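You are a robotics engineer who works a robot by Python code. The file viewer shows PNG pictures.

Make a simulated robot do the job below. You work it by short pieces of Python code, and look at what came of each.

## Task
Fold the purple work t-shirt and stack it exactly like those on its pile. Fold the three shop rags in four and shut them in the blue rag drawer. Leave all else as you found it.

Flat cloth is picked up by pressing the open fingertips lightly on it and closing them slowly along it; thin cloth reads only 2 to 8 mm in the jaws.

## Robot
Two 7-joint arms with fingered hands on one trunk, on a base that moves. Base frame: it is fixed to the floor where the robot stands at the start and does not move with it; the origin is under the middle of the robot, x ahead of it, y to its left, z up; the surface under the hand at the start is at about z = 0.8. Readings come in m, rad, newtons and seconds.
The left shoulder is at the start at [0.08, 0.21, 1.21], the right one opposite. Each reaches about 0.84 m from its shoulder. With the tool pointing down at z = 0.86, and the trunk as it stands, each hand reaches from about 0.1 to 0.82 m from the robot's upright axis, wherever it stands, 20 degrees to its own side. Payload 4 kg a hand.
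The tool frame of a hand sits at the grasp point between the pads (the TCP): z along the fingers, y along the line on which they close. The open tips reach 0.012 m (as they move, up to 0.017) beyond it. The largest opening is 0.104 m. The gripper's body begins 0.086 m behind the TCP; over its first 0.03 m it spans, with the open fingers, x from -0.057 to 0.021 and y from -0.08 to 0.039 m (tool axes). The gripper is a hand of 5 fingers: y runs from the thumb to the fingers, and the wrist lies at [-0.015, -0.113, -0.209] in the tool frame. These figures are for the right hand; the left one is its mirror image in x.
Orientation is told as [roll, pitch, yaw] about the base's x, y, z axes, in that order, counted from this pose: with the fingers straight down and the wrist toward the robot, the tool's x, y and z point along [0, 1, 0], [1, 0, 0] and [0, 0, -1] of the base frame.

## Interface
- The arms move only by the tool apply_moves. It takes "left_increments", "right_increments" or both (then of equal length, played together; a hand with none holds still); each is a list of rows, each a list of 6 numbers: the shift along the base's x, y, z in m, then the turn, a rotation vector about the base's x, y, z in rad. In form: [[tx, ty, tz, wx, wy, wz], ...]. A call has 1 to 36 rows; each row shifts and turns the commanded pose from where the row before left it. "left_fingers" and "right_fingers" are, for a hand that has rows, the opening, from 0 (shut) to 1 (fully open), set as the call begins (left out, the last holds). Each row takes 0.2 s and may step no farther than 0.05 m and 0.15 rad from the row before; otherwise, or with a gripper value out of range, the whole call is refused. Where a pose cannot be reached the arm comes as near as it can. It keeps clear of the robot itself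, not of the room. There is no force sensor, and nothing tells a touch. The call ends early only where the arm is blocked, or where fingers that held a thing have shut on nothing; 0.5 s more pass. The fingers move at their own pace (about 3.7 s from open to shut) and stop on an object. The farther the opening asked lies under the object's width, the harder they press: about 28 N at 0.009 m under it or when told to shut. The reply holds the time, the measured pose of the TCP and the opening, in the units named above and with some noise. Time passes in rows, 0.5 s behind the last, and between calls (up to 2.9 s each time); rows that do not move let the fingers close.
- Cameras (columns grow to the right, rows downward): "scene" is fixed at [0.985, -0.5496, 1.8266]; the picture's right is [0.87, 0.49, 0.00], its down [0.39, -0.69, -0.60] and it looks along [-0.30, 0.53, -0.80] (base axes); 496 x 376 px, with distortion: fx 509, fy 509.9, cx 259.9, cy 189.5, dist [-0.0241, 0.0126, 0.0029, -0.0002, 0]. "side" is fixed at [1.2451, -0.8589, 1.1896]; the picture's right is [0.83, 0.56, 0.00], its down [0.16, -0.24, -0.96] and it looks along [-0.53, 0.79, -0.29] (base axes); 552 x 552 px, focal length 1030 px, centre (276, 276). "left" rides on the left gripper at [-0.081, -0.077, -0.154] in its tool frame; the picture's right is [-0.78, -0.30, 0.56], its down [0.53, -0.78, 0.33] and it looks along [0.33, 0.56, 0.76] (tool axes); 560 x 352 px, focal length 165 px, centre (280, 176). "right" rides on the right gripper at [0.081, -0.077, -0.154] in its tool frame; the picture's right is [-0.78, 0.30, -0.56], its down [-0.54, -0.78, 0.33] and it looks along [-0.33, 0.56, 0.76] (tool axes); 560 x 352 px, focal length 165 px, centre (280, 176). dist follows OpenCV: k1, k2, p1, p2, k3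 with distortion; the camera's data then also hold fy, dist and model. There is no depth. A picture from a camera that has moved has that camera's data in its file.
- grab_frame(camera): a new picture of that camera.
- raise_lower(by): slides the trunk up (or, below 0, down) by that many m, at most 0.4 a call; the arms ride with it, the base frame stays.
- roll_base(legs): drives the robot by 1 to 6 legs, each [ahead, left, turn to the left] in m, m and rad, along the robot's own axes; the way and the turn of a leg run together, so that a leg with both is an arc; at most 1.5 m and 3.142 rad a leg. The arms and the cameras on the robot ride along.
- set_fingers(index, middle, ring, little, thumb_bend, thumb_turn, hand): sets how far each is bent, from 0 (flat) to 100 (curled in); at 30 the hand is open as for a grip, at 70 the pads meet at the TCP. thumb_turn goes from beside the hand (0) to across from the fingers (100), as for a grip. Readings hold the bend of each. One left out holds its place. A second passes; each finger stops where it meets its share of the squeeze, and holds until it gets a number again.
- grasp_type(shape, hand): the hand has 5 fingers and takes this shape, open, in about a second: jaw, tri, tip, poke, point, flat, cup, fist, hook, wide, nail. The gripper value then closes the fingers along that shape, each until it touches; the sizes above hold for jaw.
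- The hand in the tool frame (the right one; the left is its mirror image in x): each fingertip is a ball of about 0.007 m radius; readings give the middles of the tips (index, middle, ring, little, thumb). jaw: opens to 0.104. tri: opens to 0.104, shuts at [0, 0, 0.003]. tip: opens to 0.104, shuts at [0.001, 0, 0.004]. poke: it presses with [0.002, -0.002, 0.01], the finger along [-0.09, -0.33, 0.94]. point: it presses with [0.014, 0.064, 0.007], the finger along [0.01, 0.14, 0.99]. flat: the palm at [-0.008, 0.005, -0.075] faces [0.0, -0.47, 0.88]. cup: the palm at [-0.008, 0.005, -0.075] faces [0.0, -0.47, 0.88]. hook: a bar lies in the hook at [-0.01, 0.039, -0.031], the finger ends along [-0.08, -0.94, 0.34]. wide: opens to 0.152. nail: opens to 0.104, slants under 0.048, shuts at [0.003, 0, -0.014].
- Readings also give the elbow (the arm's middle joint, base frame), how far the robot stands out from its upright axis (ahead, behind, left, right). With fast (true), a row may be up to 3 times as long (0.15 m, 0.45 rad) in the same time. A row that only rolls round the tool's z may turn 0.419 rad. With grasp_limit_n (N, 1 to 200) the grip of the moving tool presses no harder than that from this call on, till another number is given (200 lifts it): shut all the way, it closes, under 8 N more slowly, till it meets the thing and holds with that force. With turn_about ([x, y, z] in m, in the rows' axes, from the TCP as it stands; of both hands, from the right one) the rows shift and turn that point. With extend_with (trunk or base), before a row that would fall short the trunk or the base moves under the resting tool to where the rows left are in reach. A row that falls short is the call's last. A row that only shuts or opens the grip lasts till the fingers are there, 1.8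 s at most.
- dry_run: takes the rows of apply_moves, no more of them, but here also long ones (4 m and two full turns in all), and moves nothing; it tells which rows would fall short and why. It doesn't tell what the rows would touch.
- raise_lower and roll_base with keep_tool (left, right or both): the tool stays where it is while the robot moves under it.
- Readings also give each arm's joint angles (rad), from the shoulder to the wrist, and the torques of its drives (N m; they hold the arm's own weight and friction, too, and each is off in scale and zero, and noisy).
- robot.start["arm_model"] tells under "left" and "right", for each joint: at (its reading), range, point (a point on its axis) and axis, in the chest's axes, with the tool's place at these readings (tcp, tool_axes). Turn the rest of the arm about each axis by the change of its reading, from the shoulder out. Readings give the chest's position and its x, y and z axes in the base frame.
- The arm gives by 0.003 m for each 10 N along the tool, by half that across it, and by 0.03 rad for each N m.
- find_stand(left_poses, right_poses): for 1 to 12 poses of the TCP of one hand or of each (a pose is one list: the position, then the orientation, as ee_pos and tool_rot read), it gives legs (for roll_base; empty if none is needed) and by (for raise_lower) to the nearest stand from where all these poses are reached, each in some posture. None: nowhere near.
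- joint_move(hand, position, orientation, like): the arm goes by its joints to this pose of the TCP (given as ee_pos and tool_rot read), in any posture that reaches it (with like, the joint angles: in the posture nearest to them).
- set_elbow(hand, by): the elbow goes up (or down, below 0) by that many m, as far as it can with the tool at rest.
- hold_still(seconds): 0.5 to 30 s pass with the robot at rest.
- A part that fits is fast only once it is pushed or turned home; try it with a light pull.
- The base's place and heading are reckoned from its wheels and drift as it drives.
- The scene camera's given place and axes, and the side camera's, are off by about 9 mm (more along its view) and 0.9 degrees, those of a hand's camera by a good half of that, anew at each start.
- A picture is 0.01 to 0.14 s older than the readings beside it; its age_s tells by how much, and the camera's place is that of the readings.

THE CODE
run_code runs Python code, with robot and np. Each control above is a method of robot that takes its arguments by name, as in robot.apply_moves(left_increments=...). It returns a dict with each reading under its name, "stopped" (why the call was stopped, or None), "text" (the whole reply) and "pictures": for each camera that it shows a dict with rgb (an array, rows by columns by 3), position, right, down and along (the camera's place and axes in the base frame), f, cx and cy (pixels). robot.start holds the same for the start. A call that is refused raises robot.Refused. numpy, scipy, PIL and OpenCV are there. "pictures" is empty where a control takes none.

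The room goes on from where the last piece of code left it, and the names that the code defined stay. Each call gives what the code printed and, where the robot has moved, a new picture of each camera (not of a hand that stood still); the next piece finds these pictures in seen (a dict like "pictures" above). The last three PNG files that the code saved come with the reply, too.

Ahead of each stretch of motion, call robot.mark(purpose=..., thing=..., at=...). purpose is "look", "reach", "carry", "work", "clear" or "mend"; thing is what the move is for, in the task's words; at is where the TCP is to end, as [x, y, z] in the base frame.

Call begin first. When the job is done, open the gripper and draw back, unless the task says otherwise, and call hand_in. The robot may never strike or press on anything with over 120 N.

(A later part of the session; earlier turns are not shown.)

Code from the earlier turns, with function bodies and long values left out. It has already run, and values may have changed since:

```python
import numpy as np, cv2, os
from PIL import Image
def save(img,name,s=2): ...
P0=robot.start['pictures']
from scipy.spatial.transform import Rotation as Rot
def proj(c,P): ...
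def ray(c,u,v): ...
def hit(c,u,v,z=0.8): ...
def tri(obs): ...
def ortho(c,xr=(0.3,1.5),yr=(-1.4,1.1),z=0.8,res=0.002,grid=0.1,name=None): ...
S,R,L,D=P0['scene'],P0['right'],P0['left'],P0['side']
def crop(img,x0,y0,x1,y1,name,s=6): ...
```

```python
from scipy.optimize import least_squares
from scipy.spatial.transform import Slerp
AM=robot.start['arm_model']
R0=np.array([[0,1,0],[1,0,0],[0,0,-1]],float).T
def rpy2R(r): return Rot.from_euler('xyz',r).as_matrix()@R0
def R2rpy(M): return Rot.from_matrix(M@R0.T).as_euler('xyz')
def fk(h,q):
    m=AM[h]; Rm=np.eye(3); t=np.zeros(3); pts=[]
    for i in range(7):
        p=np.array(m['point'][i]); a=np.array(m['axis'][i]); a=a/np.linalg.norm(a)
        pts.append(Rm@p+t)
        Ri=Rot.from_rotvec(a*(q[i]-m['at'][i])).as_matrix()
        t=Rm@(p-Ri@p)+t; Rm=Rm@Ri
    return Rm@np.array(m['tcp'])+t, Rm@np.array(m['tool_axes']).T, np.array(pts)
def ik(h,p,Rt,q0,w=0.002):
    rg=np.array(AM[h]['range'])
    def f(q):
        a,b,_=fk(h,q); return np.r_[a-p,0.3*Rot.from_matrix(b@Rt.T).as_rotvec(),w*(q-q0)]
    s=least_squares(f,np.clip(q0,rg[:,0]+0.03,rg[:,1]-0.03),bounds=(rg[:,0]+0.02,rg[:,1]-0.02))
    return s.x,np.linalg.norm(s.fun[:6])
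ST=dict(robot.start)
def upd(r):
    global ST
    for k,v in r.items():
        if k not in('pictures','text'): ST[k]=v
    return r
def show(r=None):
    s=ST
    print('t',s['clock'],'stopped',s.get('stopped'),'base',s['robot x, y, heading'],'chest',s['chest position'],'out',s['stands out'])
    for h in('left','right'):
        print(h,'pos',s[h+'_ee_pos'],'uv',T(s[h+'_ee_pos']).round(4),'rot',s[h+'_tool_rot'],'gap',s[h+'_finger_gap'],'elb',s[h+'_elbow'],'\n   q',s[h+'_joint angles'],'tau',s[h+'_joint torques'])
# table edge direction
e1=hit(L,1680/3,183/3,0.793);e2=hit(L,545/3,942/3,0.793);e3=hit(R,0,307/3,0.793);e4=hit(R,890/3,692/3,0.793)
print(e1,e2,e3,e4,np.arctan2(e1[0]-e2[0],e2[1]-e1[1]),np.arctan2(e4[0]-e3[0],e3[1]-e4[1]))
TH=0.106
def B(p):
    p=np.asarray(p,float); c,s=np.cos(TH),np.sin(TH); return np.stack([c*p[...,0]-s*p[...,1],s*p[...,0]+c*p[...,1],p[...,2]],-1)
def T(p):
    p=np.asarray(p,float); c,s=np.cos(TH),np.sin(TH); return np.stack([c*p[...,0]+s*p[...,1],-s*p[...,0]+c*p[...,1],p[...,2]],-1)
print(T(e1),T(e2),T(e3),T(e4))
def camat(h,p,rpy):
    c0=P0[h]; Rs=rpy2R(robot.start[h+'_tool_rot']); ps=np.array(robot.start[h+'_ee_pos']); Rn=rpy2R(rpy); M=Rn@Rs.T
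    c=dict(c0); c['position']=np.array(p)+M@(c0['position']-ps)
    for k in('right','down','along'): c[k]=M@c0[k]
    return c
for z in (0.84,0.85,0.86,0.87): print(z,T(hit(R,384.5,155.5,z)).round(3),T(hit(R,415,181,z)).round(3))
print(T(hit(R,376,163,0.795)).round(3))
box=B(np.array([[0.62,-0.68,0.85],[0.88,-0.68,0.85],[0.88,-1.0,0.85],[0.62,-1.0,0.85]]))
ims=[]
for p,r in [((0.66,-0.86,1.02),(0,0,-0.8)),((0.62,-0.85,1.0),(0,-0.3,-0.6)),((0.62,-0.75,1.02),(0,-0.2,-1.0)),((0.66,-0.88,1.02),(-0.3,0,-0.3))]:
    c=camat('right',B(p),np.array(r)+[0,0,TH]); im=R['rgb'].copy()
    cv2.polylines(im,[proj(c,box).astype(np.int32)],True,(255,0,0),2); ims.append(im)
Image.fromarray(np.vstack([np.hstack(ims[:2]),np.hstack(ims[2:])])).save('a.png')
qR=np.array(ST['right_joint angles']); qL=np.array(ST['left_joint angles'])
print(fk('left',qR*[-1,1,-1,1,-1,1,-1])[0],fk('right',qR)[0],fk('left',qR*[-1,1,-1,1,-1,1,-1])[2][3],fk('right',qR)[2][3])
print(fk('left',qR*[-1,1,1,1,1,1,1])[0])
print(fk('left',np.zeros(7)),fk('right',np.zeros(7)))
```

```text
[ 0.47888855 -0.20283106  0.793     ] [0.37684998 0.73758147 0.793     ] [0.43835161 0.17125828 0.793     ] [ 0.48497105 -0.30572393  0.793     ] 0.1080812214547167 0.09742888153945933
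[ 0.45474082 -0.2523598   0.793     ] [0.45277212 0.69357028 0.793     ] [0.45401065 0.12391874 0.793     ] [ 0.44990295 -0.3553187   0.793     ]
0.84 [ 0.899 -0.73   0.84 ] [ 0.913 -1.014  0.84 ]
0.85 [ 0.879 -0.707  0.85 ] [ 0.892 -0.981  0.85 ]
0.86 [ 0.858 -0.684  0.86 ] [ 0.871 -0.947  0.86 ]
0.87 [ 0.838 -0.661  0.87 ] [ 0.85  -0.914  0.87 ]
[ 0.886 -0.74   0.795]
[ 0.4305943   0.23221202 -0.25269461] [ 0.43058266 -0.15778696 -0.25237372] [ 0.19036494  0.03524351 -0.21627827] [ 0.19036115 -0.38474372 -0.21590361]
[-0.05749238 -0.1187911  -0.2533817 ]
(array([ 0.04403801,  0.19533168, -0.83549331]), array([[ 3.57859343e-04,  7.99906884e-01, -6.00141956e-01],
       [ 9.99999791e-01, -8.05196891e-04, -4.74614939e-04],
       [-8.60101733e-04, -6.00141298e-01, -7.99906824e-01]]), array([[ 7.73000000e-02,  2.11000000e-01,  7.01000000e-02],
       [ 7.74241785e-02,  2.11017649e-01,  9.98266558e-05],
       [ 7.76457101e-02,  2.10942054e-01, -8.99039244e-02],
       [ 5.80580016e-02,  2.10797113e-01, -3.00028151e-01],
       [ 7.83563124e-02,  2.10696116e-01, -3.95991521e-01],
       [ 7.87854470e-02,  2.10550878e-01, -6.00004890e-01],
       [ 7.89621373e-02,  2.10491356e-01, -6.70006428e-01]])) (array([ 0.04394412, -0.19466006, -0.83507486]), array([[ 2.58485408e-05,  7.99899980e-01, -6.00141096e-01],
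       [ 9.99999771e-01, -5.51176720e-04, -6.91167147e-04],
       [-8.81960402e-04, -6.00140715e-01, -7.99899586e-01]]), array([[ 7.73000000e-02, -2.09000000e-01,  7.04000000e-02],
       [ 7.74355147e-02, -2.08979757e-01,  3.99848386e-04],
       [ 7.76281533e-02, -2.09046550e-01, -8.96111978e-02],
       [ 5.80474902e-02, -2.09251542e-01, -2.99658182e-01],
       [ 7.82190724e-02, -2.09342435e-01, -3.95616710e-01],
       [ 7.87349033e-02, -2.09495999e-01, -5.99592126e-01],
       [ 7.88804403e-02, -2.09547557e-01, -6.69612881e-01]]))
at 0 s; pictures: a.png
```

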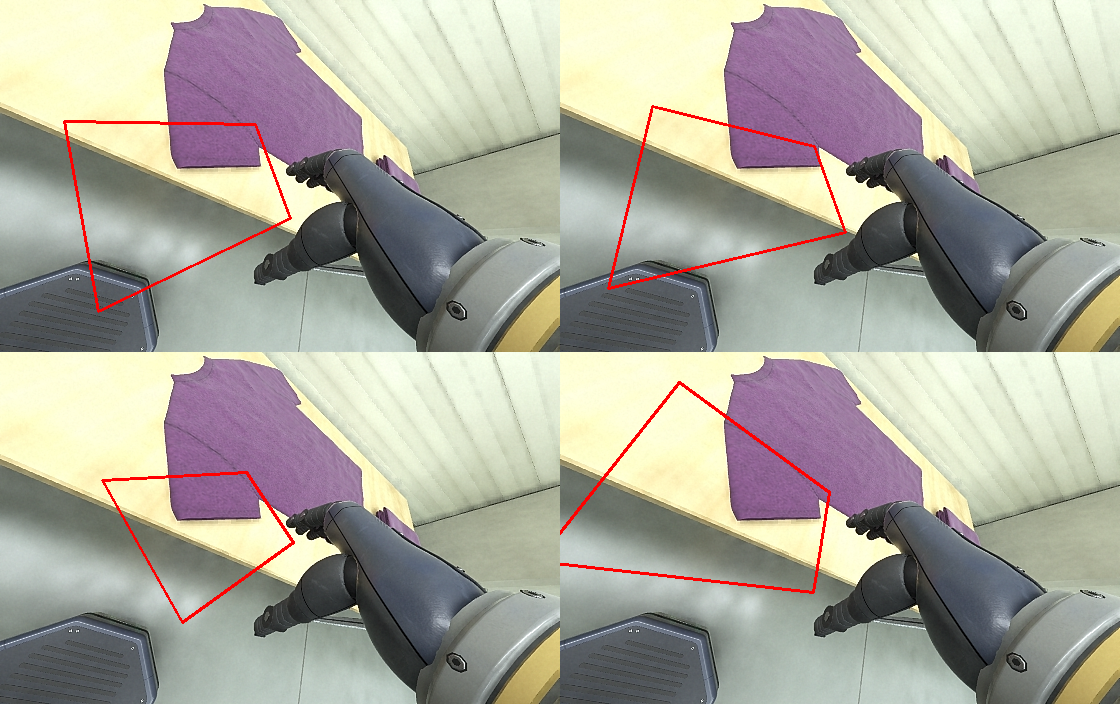

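```python
for p in [(228,752),(308,657),(163,712),(247,915),(365,880),(505,630),(113,830)]:
    print(p,hit(S,p[0]/3,p[1]/3,0.28).round(3))
print(proj(S,[[0.05,-0.06,0.8],[0.05,0.06,0.8],[0.05,0,1.0],[0.05,0,1.2]])*3)
import itertools
for sg in itertools.product([1,-1],repeat=4):
    q=qR*np.array([sg[0],1,sg[1],1,sg[2],1,sg[3]])
    p=fk('left',q)[0]
    if abs(p[1]-0.158)<0.02 and abs(p[0]-0.43)<0.02: print(sg,p,fk('left',q)[2][3])
for ub in (0.24,0.28,0.31):
  for dz in (0,-0.1,-0.2):
    out=[]
    for yaw,tilt in [(0,0),(1.2,0.0),(1.2,0.4),(1.57,0.6),(0.8,0.5)]:
        Rt=Rot.from_euler('z',yaw).as_matrix()@Rot.from_euler('x',tilt).as_matrix().T@R0
        p=np.array([1.09-ub,-0.32,0.8-(1.21+dz)])
        best=min((ik('right',p,Rt,q0)[1] for q0 in [qR,np.array([0,1.3,-1.3,0.5,0,-1,0.7])]))
        out.append(round(best,3))
    print(ub,dz,out)
```

```text
(228, 752) [-0.02  -0.078  0.28 ]
(308, 657) [-0.025  0.071  0.28 ]
(163, 712) [-0.125 -0.075  0.28 ]
(247, 915) [ 0.137 -0.224  0.28 ]
(365, 880) [ 0.223 -0.128  0.28 ]
(505, 630) [0.161 0.222 0.28 ]
(113, 830) [-0.065 -0.22   0.28 ]
[[134.26367216 472.17840591]
 [226.07377257 386.60542315]
 [104.67381397 260.89456147]
 [  6.08280904  44.72322093]]
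(1, 1, 1, 1) [ 0.43054005  0.15931737 -0.25257932] [ 0.19028908  0.38641805 -0.21651491]
0.24 0 [np.float64(0.09), np.float64(0.165), np.float64(0.11), np.float64(0.119), np.float64(0.075)]
0.24 -0.1 [np.float64(0.068), np.float64(0.147), np.float64(0.088), np.float64(0.096), np.float64(0.05)]
0.24 -0.2 [np.float64(0.06), np.float64(0.141), np.float64(0.079), np.float64(0.085), np.float64(0.039)]
0.28 0 [np.float64(0.057), np.float64(0.135), np.float64(0.078), np.float64(0.088), np.float64(0.041)]
0.28 -0.1 [np.float64(0.035), np.float64(0.117), np.float64(0.056), np.float64(0.065), np.float64(0.016)]
0.28 -0.2 [np.float64(0.027), np.float64(0.111), np.float64(0.047), np.float64(0.054), np.float64(0.006)]
0.31 0 [np.float64(0.032), np.float64(0.112), np.float64(0.055), np.float64(0.066), np.float64(0.016)]
0.31 -0.1 [np.float64(0.01), np.float64(0.094), np.float64(0.033), np.float64(0.042), np.float64(0.0)]
0.31 -0.2 [np.float64(0.003), np.float64(0.088), np.float64(0.024), np.float64(0.032), np.float64(0.0)]
at 0 s; pictures: none, as the robot has not moved
```

```python
def leg_to(u,v,head=TH):
    x,y,h=ST['robot x, y, heading']; g=B([u,v,0])[:2]; d=g-[x,y]; dh=head-h
    c,s=np.cos(h),np.sin(h); db=np.array([c*d[0]+s*d[1],-s*d[0]+c*d[1]])
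    if abs(dh)>1e-6:
        V=np.array([[np.sin(dh),-(1-np.cos(dh))],[1-np.cos(dh),np.sin(dh)]])/dh; db=np.linalg.solve(V,db)
    return [float(db[0]),float(db[1]),float(dh)]
def RT(rpy): return Rot.from_euler('z',TH).as_matrix()@rpy2R(rpy)   # orientation given in table axes
def cur(h): return np.array(ST[h+'_ee_pos'],float), rpy2R(ST[h+'_tool_rot'])
def seg(a,b,n,ease=False):
    (p0,Ra),(p1,Rb)=a,b; rv=Rot.from_matrix(Rb@Ra.T).as_rotvec(); out=[]
    for i in range(1,n+1):
        s=i/n
        if ease: s=0.5*s+0.5*(3*s*s-2*s**3)
        out.append((p0+(p1-p0)*s,Rot.from_rotvec(rv*s).as_matrix()@Ra))
    return out
def nrows(a,b,step=0.04,rs=0.11):
    return max(1,int(np.ceil(max(np.linalg.norm(b[0]-a[0])/step,Rot.from_matrix(b[1]@a[1].T).magnitude()/rs))))
def torows(start,poses):
    rows=[];p,Rm=start
    for q,Q in poses:
        rows.append([float(x) for x in np.r_[q-p,Rot.from_matrix(Q@Rm.T).as_rotvec()]]); p,Rm=q,Q
    return rows
HIST=[]
def keep(r,tag):
    upd(r)
    if r.get('pictures'): HIST.append((tag,r['pictures'],dict(ST)))
    return r
robot.mark(purpose='reach',thing='purple work t-shirt',at=[float(x) for x in B([0.73,-0.45,0.955])])
r=keep(robot.roll_base(legs=[leg_to(0.30,-0.29)]),'roll1'); show(); print(r['text'][-400:])
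a=cur('right'); b=(B([0.62,-0.85,1.02]),RT([0,-0.3,-0.6]))
rows=torows(a,seg(a,b,nrows(a,b,0.038),True))
print(robot.dry_run(right_increments=rows)['text'])
```

```text
t 3.0 stopped None base [0.3218, -0.2514, 0.115] chest [0.3268, -0.2522, 1.2097] out [0.51, 0.27, 0.3, 0.46]
left pos [0.7143, -0.0064, 0.9894] uv [ 0.7096 -0.0819  0.9894] rot [0.002, 0.002, 0.11] gap 0.1037 elb [0.514, -0.253, 1.053] 
   q [-1.058, 1.037, 1.353, 2.262, -0.698, -1.686, -0.894] tau [-0.11, 4.91, -4.4, 2.26, 0.9, 0.49, -0.11]
right pos [0.7733, -0.3619, 0.9544] uv [ 0.7307 -0.4417  0.9544] rot [0.003, 0.003, 0.11] gap 0.1037 elb [0.557, -0.613, 0.993] 
   q [0.908, 0.78, -1.325, 2.166, 0.422, -1.714, 0.775] tau [0.13, 4.71, 3.55, 3.19, -0.43, 0.62, 0.1]
8, -1.325, 2.166, 0.422, -1.714, 0.775]
right_joint torques: [0.13, 4.71, 3.55, 3.19, -0.43, 0.62, 0.1]
right_elbow: [0.557, -0.613, 0.993]
trunk travel left (down, up): [-0.585, 0.255]
robot x, y, heading: [0.3218, -0.2514, 0.115]
stands out: [0.51, 0.27, 0.3, 0.46]
chest position: [0.3268, -0.2522, 1.2097]
chest axes: [[0.9939, 0.1101, -0.0026], [-0.1101, 0.9939, 0.0012], [0.0027, -0.0009, 1.0]]
every row is in reach
right fingertips at the last pose, as now bent (base frame): [[0.757, -0.8, 1.035], [0.75, -0.816, 1.035], [0.741, -0.83, 1.038], [0.728, -0.84, 1.056], [0.656, -0.752, 1.001]]
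at 3 s; pictures: scene, right, left, side
```

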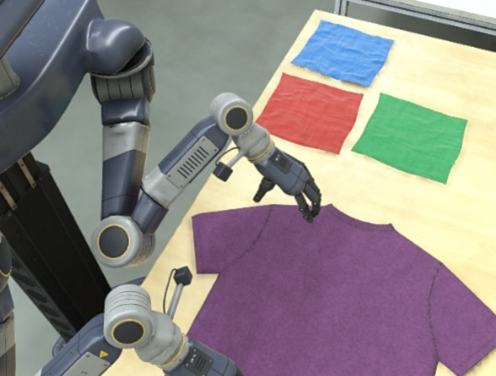

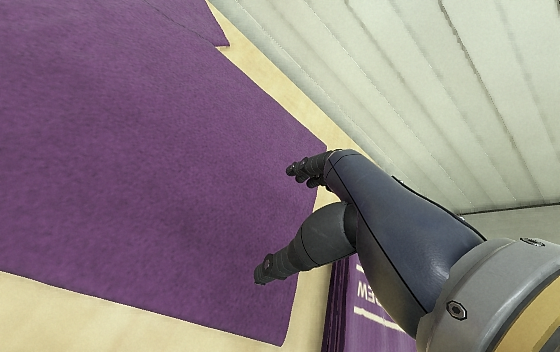

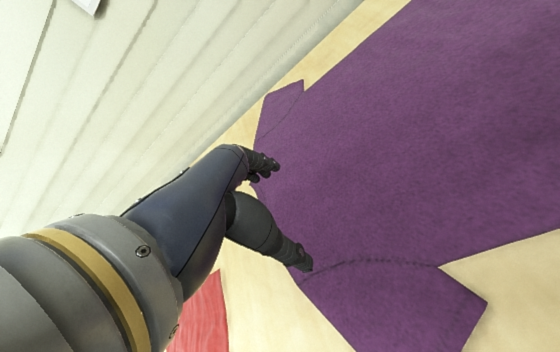

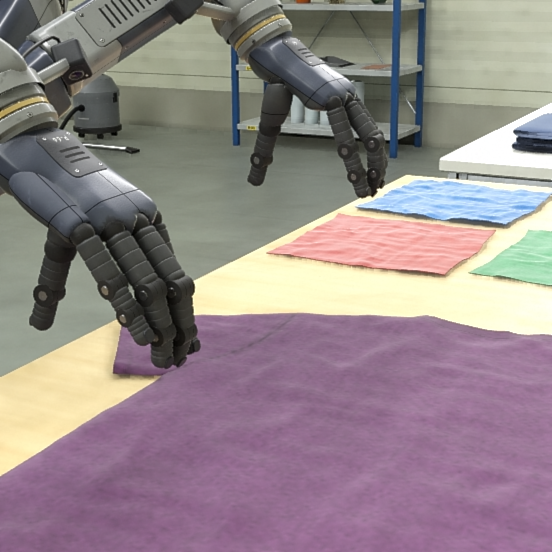

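```python
robot.mark(purpose='look',thing='pile of purple t-shirts',at=[float(x) for x in b[0]])
r=keep(robot.apply_moves(right_increments=rows),'lookpile'); show()
def orthoT(c,ur=(0.4,1.3),vr=(-1.2,0.2),z=0.795,res=0.001,grid=0.05,name=None,al=0.25):
    us=np.arange(ur[1],ur[0],-res); vs=np.arange(vr[1],vr[0],-res)
    U,V=np.meshgrid(us,vs,indexing='ij')
    uv=proj(c,B(np.stack([U,V,np.full_like(U,z)],-1))).astype(np.float32)
    im=cv2.remap(np.ascontiguousarray(c['rgb']).astype(np.uint8),uv[...,0]-0.5,uv[...,1]-0.5,cv2.INTER_CUBIC)
    if grid:
        ov=im.copy()
        gx=np.arange(np.ceil(ur[0]/grid)*grid,ur[1],grid); gy=np.arange(np.ceil(vr[0]/grid)*grid,vr[1],grid)
        for x in gx: r_=int(round((ur[1]-x)/res)); cv2.line(ov,(0,r_),(im.shape[1],r_),(0,255,255),1)
        for y in gy: q=int(round((vr[1]-y)/res)); cv2.line(ov,(q,0),(q,im.shape[0]),(0,255,255),1)
        im=cv2.addWeighted(im,1-al,ov,al,0)
        for x in gx: cv2.putText(im,'%.2f'%x,(2,int(round((ur[1]-x)/res))-2),0,0.42,(255,60,0),1)
        for y in gy[::(1 if grid/res>45 else 2)]: cv2.putText(im,'%.2f'%y,(int(round((vr[1]-y)/res))+1,12),0,0.38,(255,60,0),1)
    if name: Image.fromarray(im).save(name)
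    return im
PILE=r['pictures']['right']
save(PILE['rgb'],'a.png',3)
orthoT(PILE,(0.45,1.05),(-1.15,-0.5),z=0.85,res=0.0006,name='b.png')
crop(HIST[0][1]['left']['rgb'],50,0,130,40,'c.png',12)
```

```text
t 6.5 stopped None base [0.3219, -0.2515, 0.115] chest [0.3256, -0.2525, 1.2099] out [0.49, 0.27, 0.3, 0.64]
left pos [0.7135, -0.0063, 0.9897] uv [ 0.7088 -0.0818  0.9897] rot [0.002, 0.0, 0.11] gap 0.1037 elb [0.514, -0.252, 1.054] 
   q [-1.056, 1.037, 1.353, 2.26, -0.695, -1.686, -0.894] tau [0.28, 4.75, -4.35, 2.13, 0.96, 0.65, -0.03]
right pos [0.7049, -0.7786, 1.0212] uv [ 0.6186 -0.8488  1.0212] rot [-0.007, -0.3, -0.494] gap 0.1037 elb [0.429, -0.585, 0.941] 
   q [1.602, 0.522, -0.426, 2.021, 0.618, -1.557, -0.218] tau [0.17, 5.35, 1.52, 3.58, 0.15, 1.12, 0.1]
Traceback (most recent call last):
  File "code7", line 19, in <module>
    PILE=r['pictures']['right']
         ~~~~~~~~~~~~~^^^^^^^^^
KeyError: 'right'
at 7 s; pictures: scene, right, side
```

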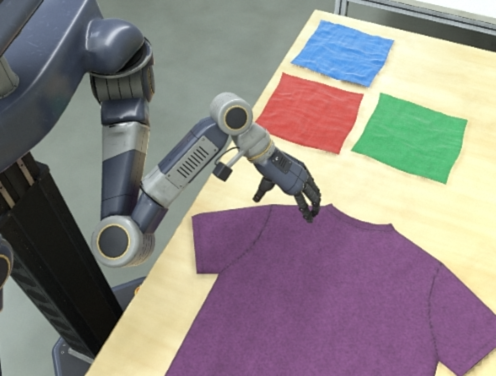

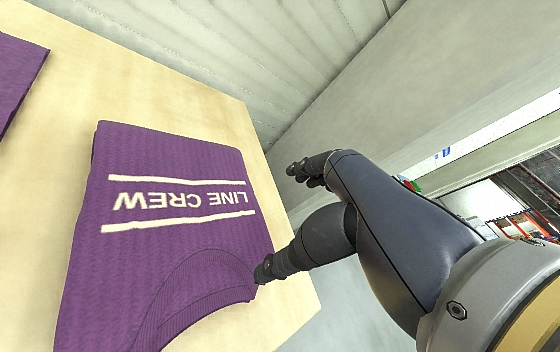

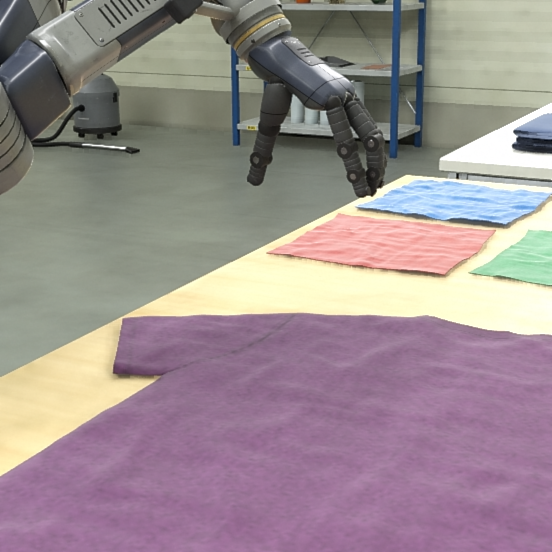

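```python
print(r['pictures'].keys(), seen.keys(), [ (h[0],list(h[1].keys())) for h in HIST])
PILE=seen['right']
def grab(cam):
    r=robot.grab_frame(camera=cam); return r['pictures'][cam]
RL1=None
save(PILE['rgb'],'a.png',3)
orthoT(PILE,(0.4,1.05),(-1.15,-0.5),z=0.85,res=0.0006,name='b.png')
L1=grab('left')
crop(L1['rgb'],50,0,130,40,'c.png',12)
```

```text
dict_keys([]) dict_keys(['scene', 'right', 'left', 'side']) []
at 7 s; pictures: a.png, b.png, c.png
```

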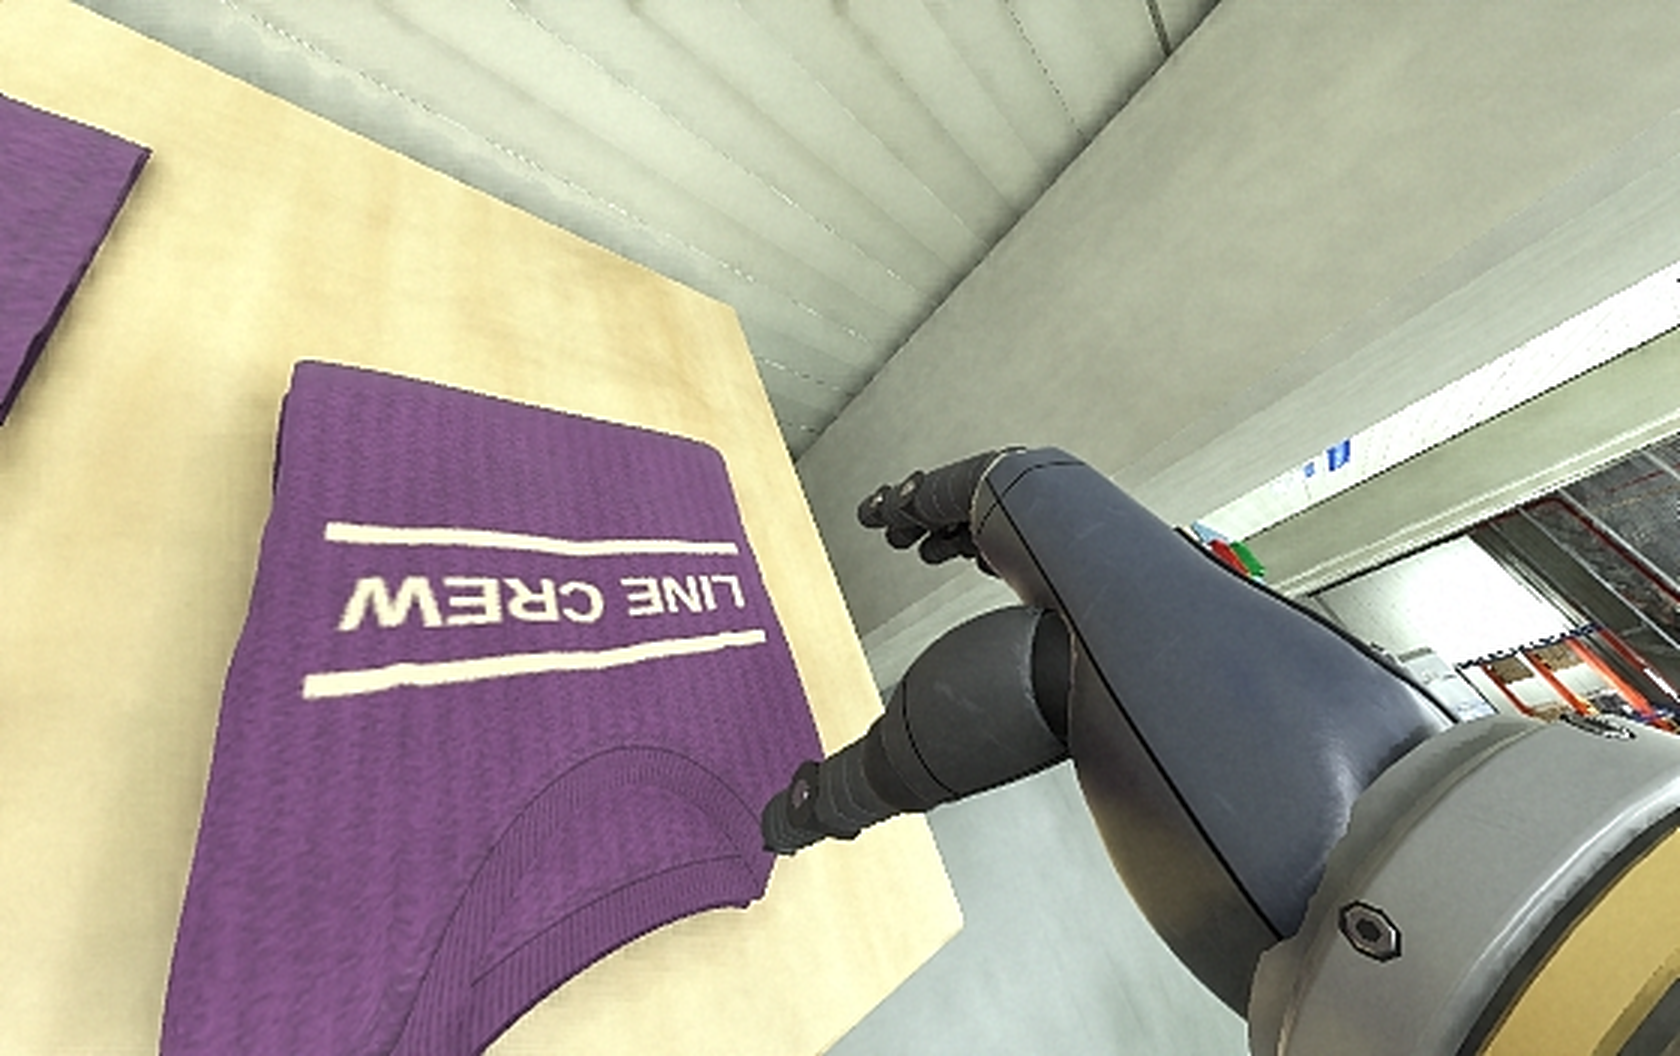

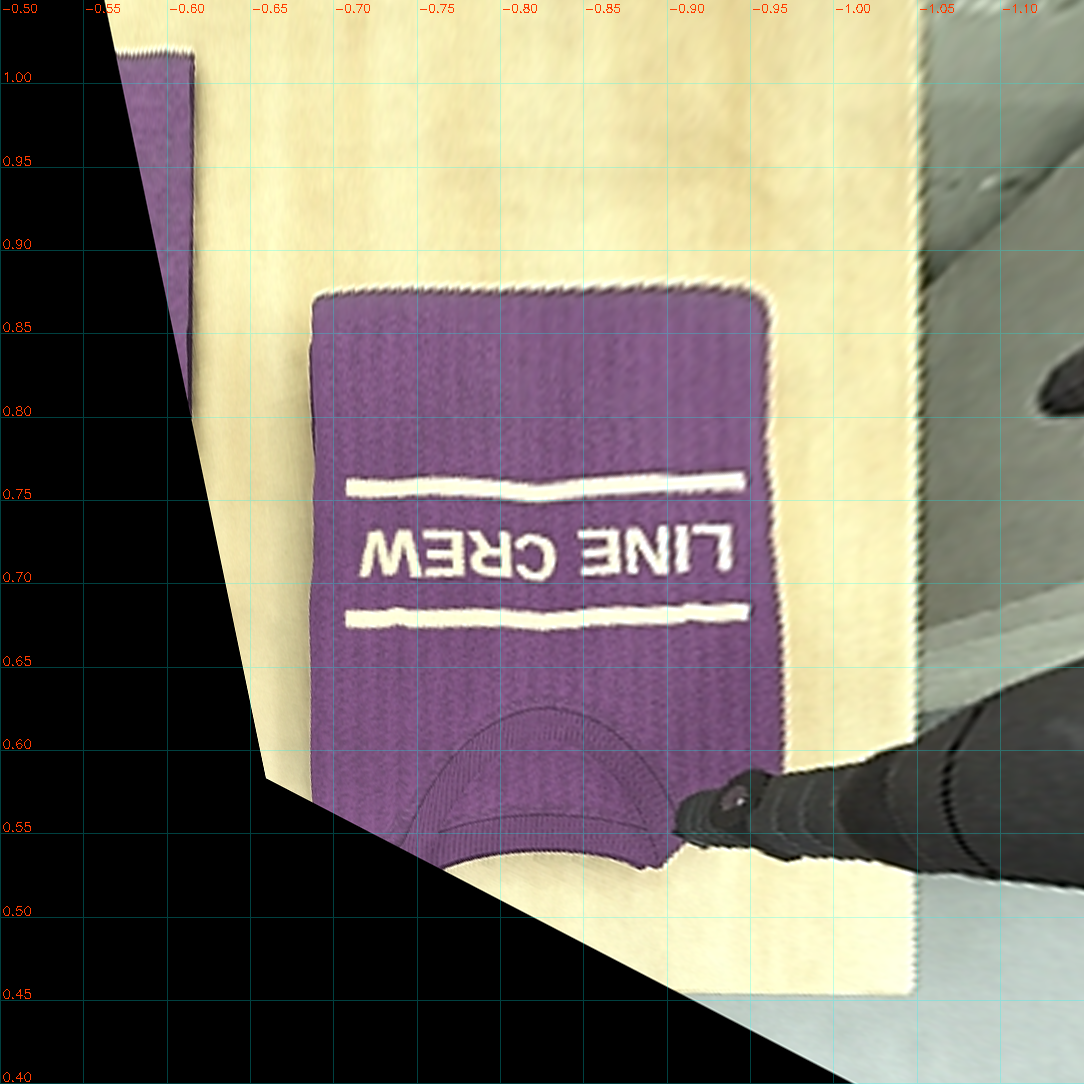

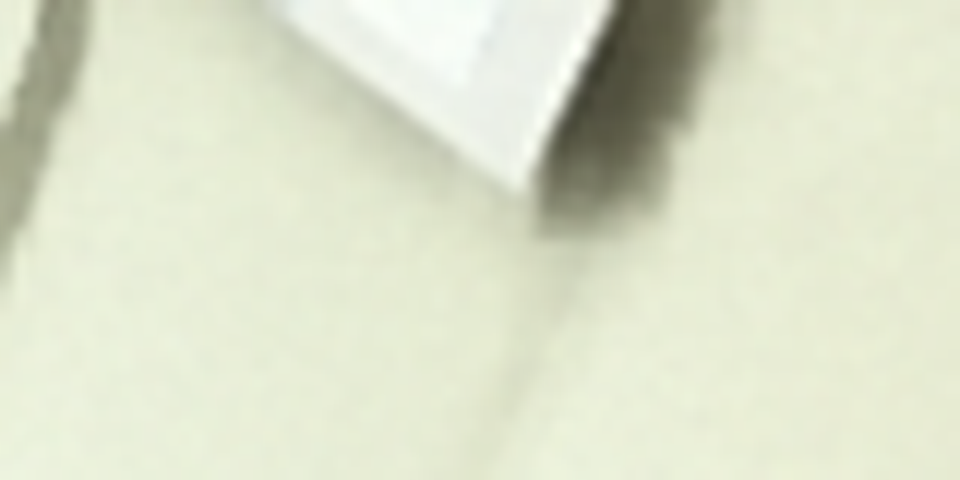

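```python
def bearing(c,u,v):
    d=T(ray(c,u,v)); return T(c['position'])[:2], d[:2]/np.linalg.norm(d[:2])
for c,p in [(R,(1245,522)),(R,(1680,400)),(PILE,(1220,0)),(PILE,(795,460))]:
    print(bearing(c,p[0]/3,p[1]/3), T(ray(c,p[0]/3,p[1]/3)).round(3))
print('pile corner',[ (T(x[0]).round(3),x[1]) for x in [tri([(R,384.5,155.5),(PILE,100,120.7)]),tri([(R,415,181),(PILE,239,149)])]])
print('hem far',[ (T(x[0]).round(3),x[1]) for x in [tri([(R,1085/3,355/3),(PILE,151/3,149/3)])]])
print('table corner',[ (T(x[0]).round(3),x[1]) for x in [tri([(R,1220/3,443/3),(PILE,735/3,308/3)])]])
for z in (0.785,0.79,0.795,0.8):
    print(z,T(hit(PILE,735/3,308/3,z)).round(3),T(hit(PILE,962/3,922/3,z)).round(3),T(hit(PILE,151/3,149/3,z)).round(3), T(hit(L,478/3,512/3,z)).round(3))
orthoT(L1,(0.4,1.35),(-0.75,0.3),z=0.795,res=0.001,name='a.png')
orthoT(R,(0.4,1.35),(-0.75,0.3),z=0.795,res=0.001,name='b.png')
save(seen['scene']['rgb'],'c.png',3)
im=np.array(Image.open('c.png'))
x,y,h=ST['robot x, y, heading']
def rob(p): 
    p=np.array(p,float); c,s=np.cos(h),np.sin(h); return np.array([x+c*p[0]-s*p[1],y+s*p[0]+c*p[1],p[2]])
for px,py,col in [(-0.02,-0.075,(255,0,0)),(-0.02,0.075,(0,255,0)),(-0.125,-0.075,(0,0,255))]:
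    for z in np.arange(0.3,1.41,0.1):
        q=proj(S,rob([px,py,z]))*3; cv2.circle(im,tuple(q.astype(int)),4,col,-1); cv2.putText(im,'%.1f'%z,tuple(q.astype(int)),0,0.5,col,1)
Image.fromarray(im).save('c.png')
```

```text
(array([ 0.34774869, -0.11533974]), array([ 0.55915806, -0.82906107])) [ 0.543 -0.806 -0.235]
(array([ 0.34774869, -0.11533974]), array([ 0.55606921, -0.83113599])) [ 0.551 -0.824  0.134]
(array([ 0.56767912, -0.71366699]), array([ 0.67510835, -0.73771859])) [ 0.644 -0.703  0.302]
(array([ 0.56767912, -0.71366699]), array([ 0.67565237, -0.73722037])) [ 0.57  -0.622 -0.536]
pile corner [(array([ 0.862, -0.689,  0.858]), [array([-0. ,  0.1]), array([-0.1, -0.2])]), (array([ 0.871, -0.952,  0.857]), [array([-0.2,  0.5]), array([-0.2, -0.9])])]
hem far [(array([ 1.061, -0.607,  0.82 ]), [array([ 0.2, -0.2]), array([0.2, 0.8])])]
table corner [(array([ 1.219, -1.1  ,  0.812]), [array([-0.2,  0.3]), array([ 0. , -0.6])])]
0.785 [ 1.267 -1.13   0.785] [ 0.432 -1.118  0.785] [ 1.118 -0.594  0.785] [1.278 0.92  0.785]
0.79 [ 1.258 -1.124  0.79 ] [ 0.434 -1.112  0.79 ] [ 1.11  -0.596  0.79 ] [1.265 0.908 0.79 ]
0.795 [ 1.248 -1.118  0.795] [ 0.435 -1.107  0.795] [ 1.102 -0.597  0.795] [1.252 0.896 0.795]
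0.8 [ 1.238 -1.112  0.8  ] [ 0.437 -1.101  0.8  ] [ 1.095 -0.599  0.8  ] [1.239 0.885 0.8  ]
at 7 s; pictures: a.png, b.png, c.png
```

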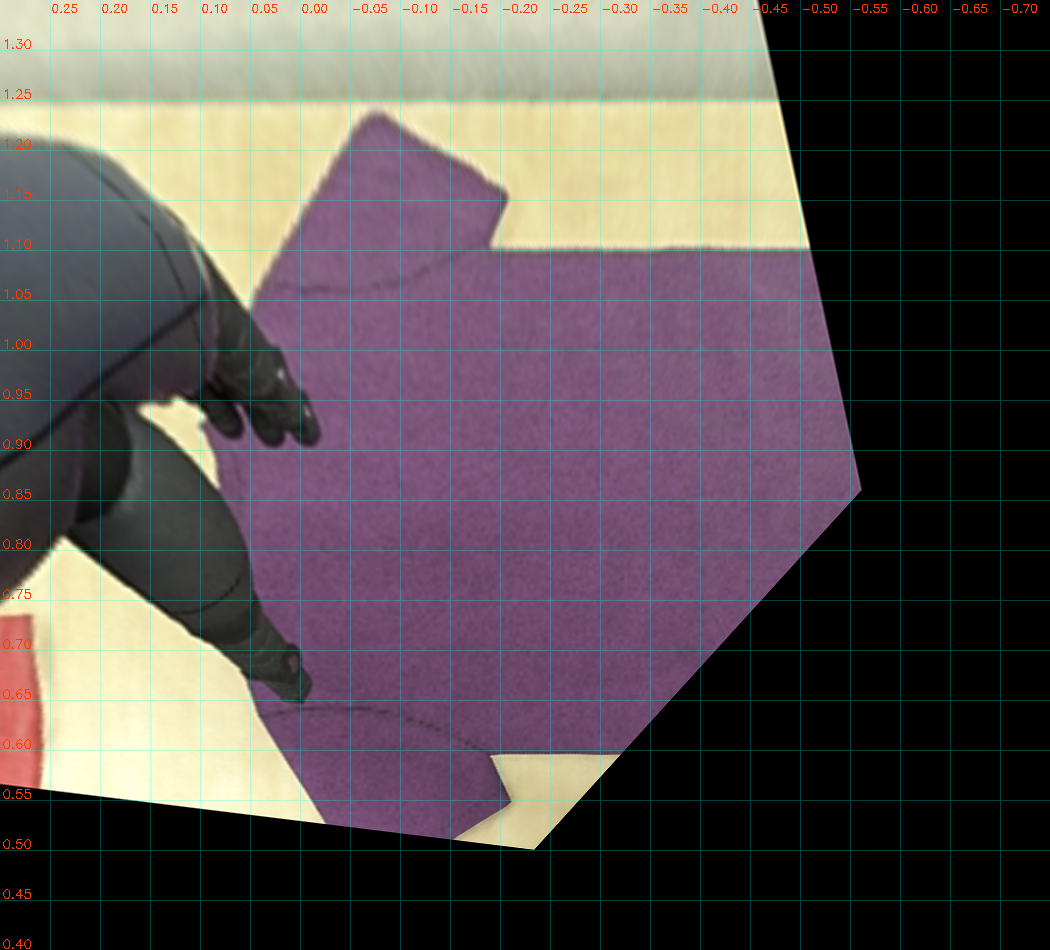

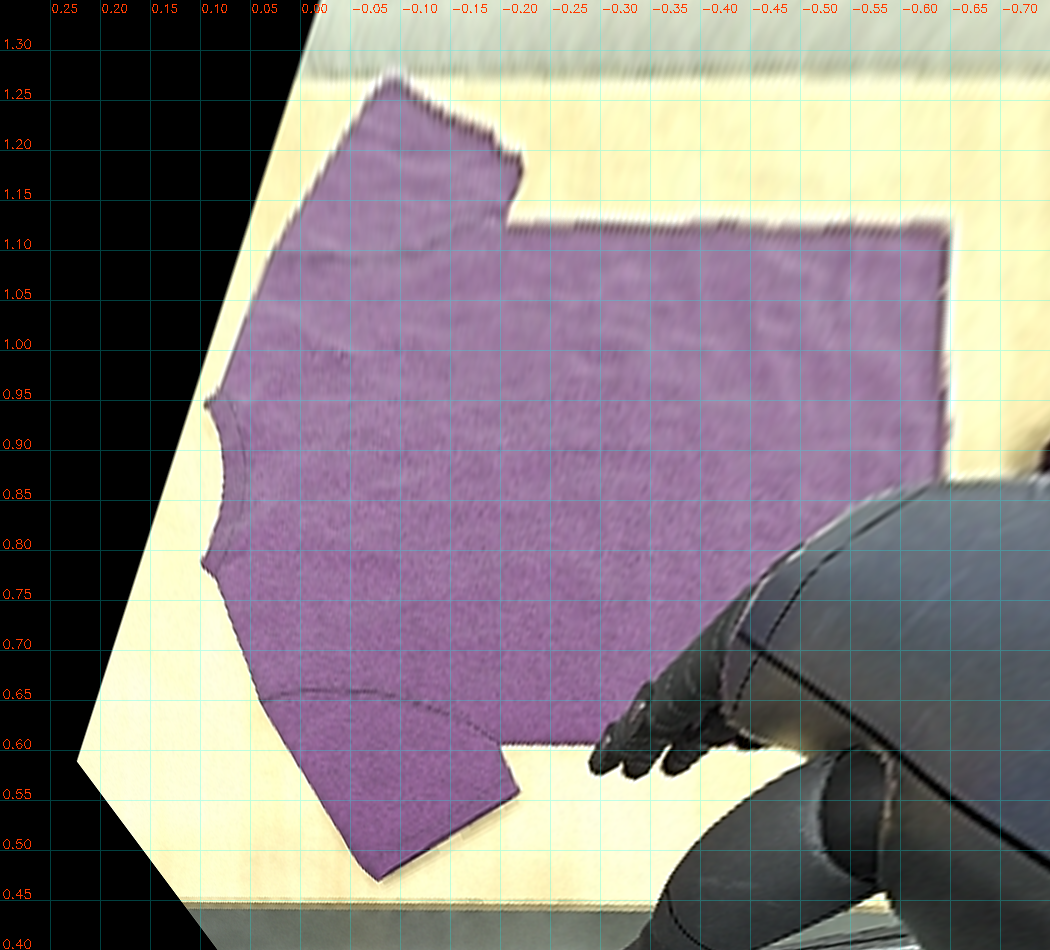

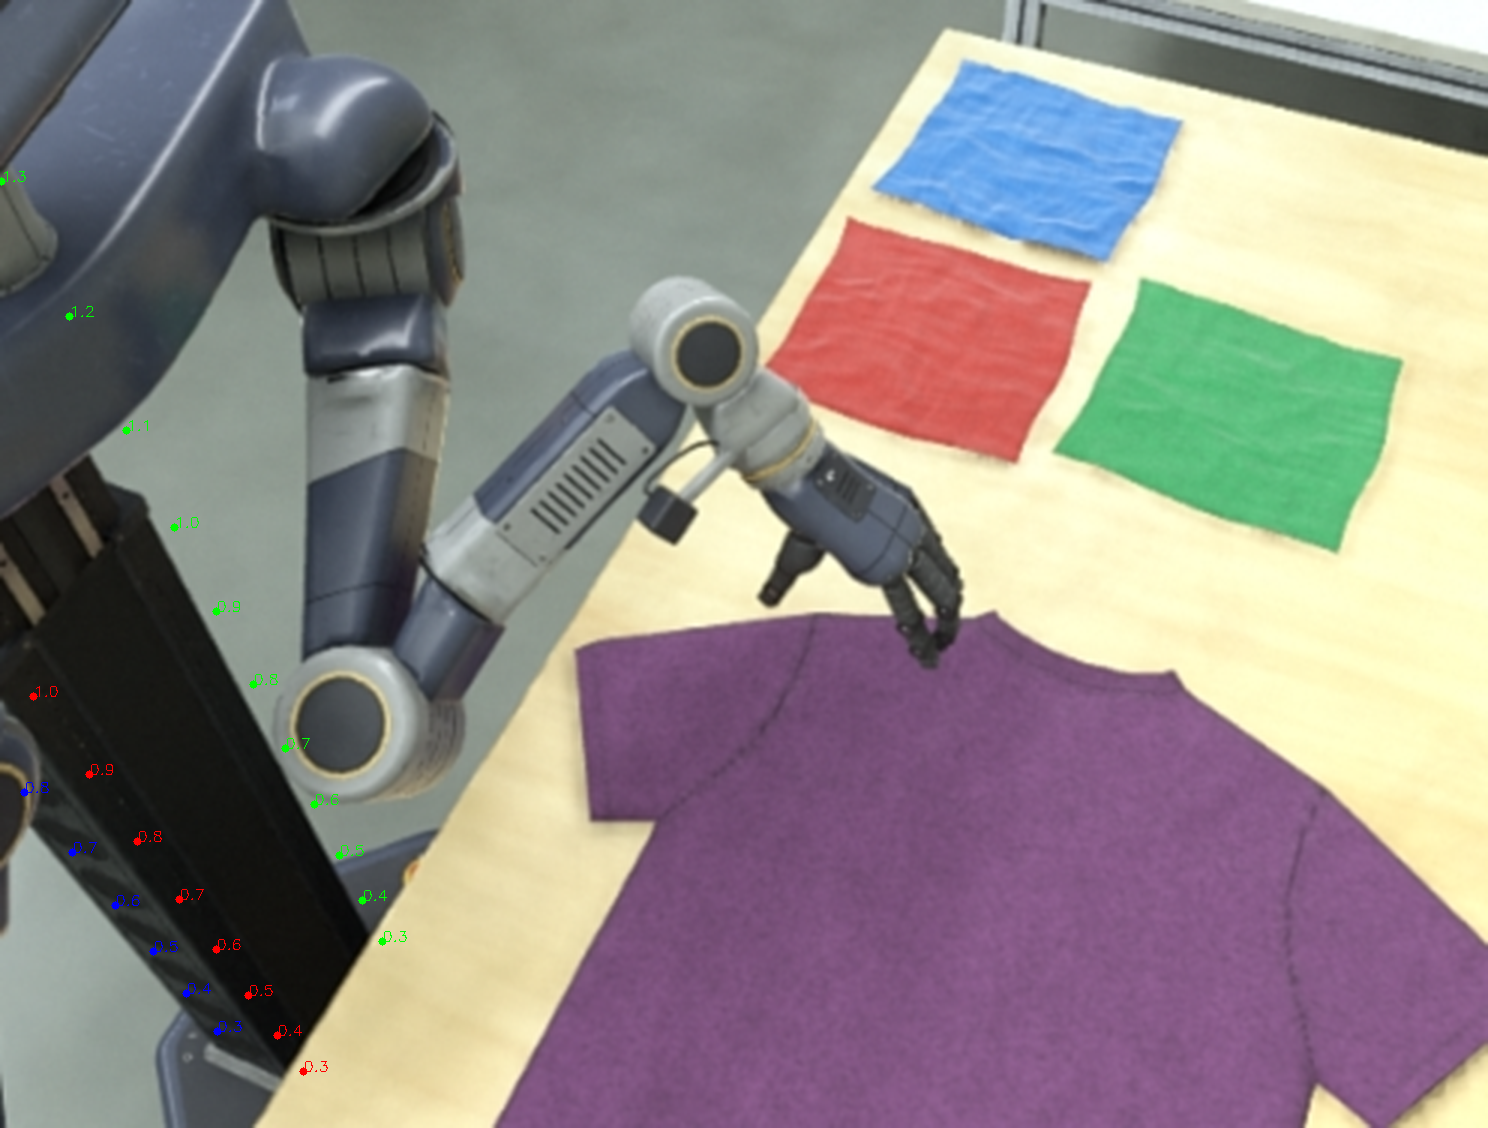

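```python
save(L1['rgb'],'a.png',3)
def montage(items,name,half=12,s=8,cols=8):
    tiles=[]
    for lab,c,u,v in items:
        img=np.asarray(c['rgb']).astype(np.uint8)
        M=np.array([[s,0,half*s-(u-0.5)*s-0.5],[0,s,half*s-(v-0.5)*s-0.5]],float)
        t=cv2.warpAffine(img,M,(2*half*s,2*half*s),flags=cv2.INTER_CUBIC)
        cv2.drawMarker(t,(half*s,half*s),(0,255,0),cv2.MARKER_CROSS,10,1); cv2.putText(t,lab,(2,12),0,0.42,(255,0,0),1)
        cv2.rectangle(t,(0,0),(2*half*s-1,2*half*s-1),(0,0,0),1); tiles.append(t)
    while len(tiles)%cols: tiles.append(np.zeros_like(tiles[0]))
    Image.fromarray(np.vstack([np.hstack(tiles[i:i+cols]) for i in range(0,len(tiles),cols)])).save(name)
VIEW={'S':('scene',S,0),'D':('side',D,0),'R':('right',R,0),'L':('left',L,0),'L1':('left',L1,1),'PILE':('right',PILE,1)}
OBS={'slo':{'S':(591,820),'R':(781,498),'L':(1383,170),'D':(339,1122)},
'shi':{'S':(577,651),'R':(533,503),'L':(1294,403),'D':(369,957)},
'arm':{'S':(656,821),'R':(778,441),'L':(1284,177),'D':(483,1131)},
'cn':{'S':(995,611),'R':(515,68),'L':(864,349),'D':(1284,948)},
'cf':{'S':(1173,671),'R':(613,13),'L':(814,284)},
'farm':{'S':(1316,1085),'R':(888,161),'L':(928,57)},
'fslo':{'S':(1385,1130),'R':(902,153),'L':(920,40)},
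'hemf':{'R':(1085,355),'PILE':(151,149)},
'tfr':{'R':(1220,443),'PILE':(735,308)},
'r1':{'S':(752,383),'L':(860,686),'D':(801,759)},
'r2':{'S':(849,218),'L':(651,840),'D':(1017,640)},
'r3':{'S':(1016,462),'D':(1334,824)},
'r4':{'S':(1091,283),'D':(1487,692)},
'g1':{'S':(1055,451),'D':(1410,819)},
'g2':{'S':(1339,551),'L':(700,349)},
'g3':{'S':(1403,361),'L':(591,461)},
'b1':{'S':(873,188),'D':(1068,621)},
'tfl':{'S':(946,29),'D':(1216,525)},
}
montage([(k+':'+vn,VIEW[vn][1],p[0]/3,p[1]/3) for k,o in OBS.items() for vn,p in o.items()],'b.png')
```

```text
at 7 s; pictures: a.png, b.png
```

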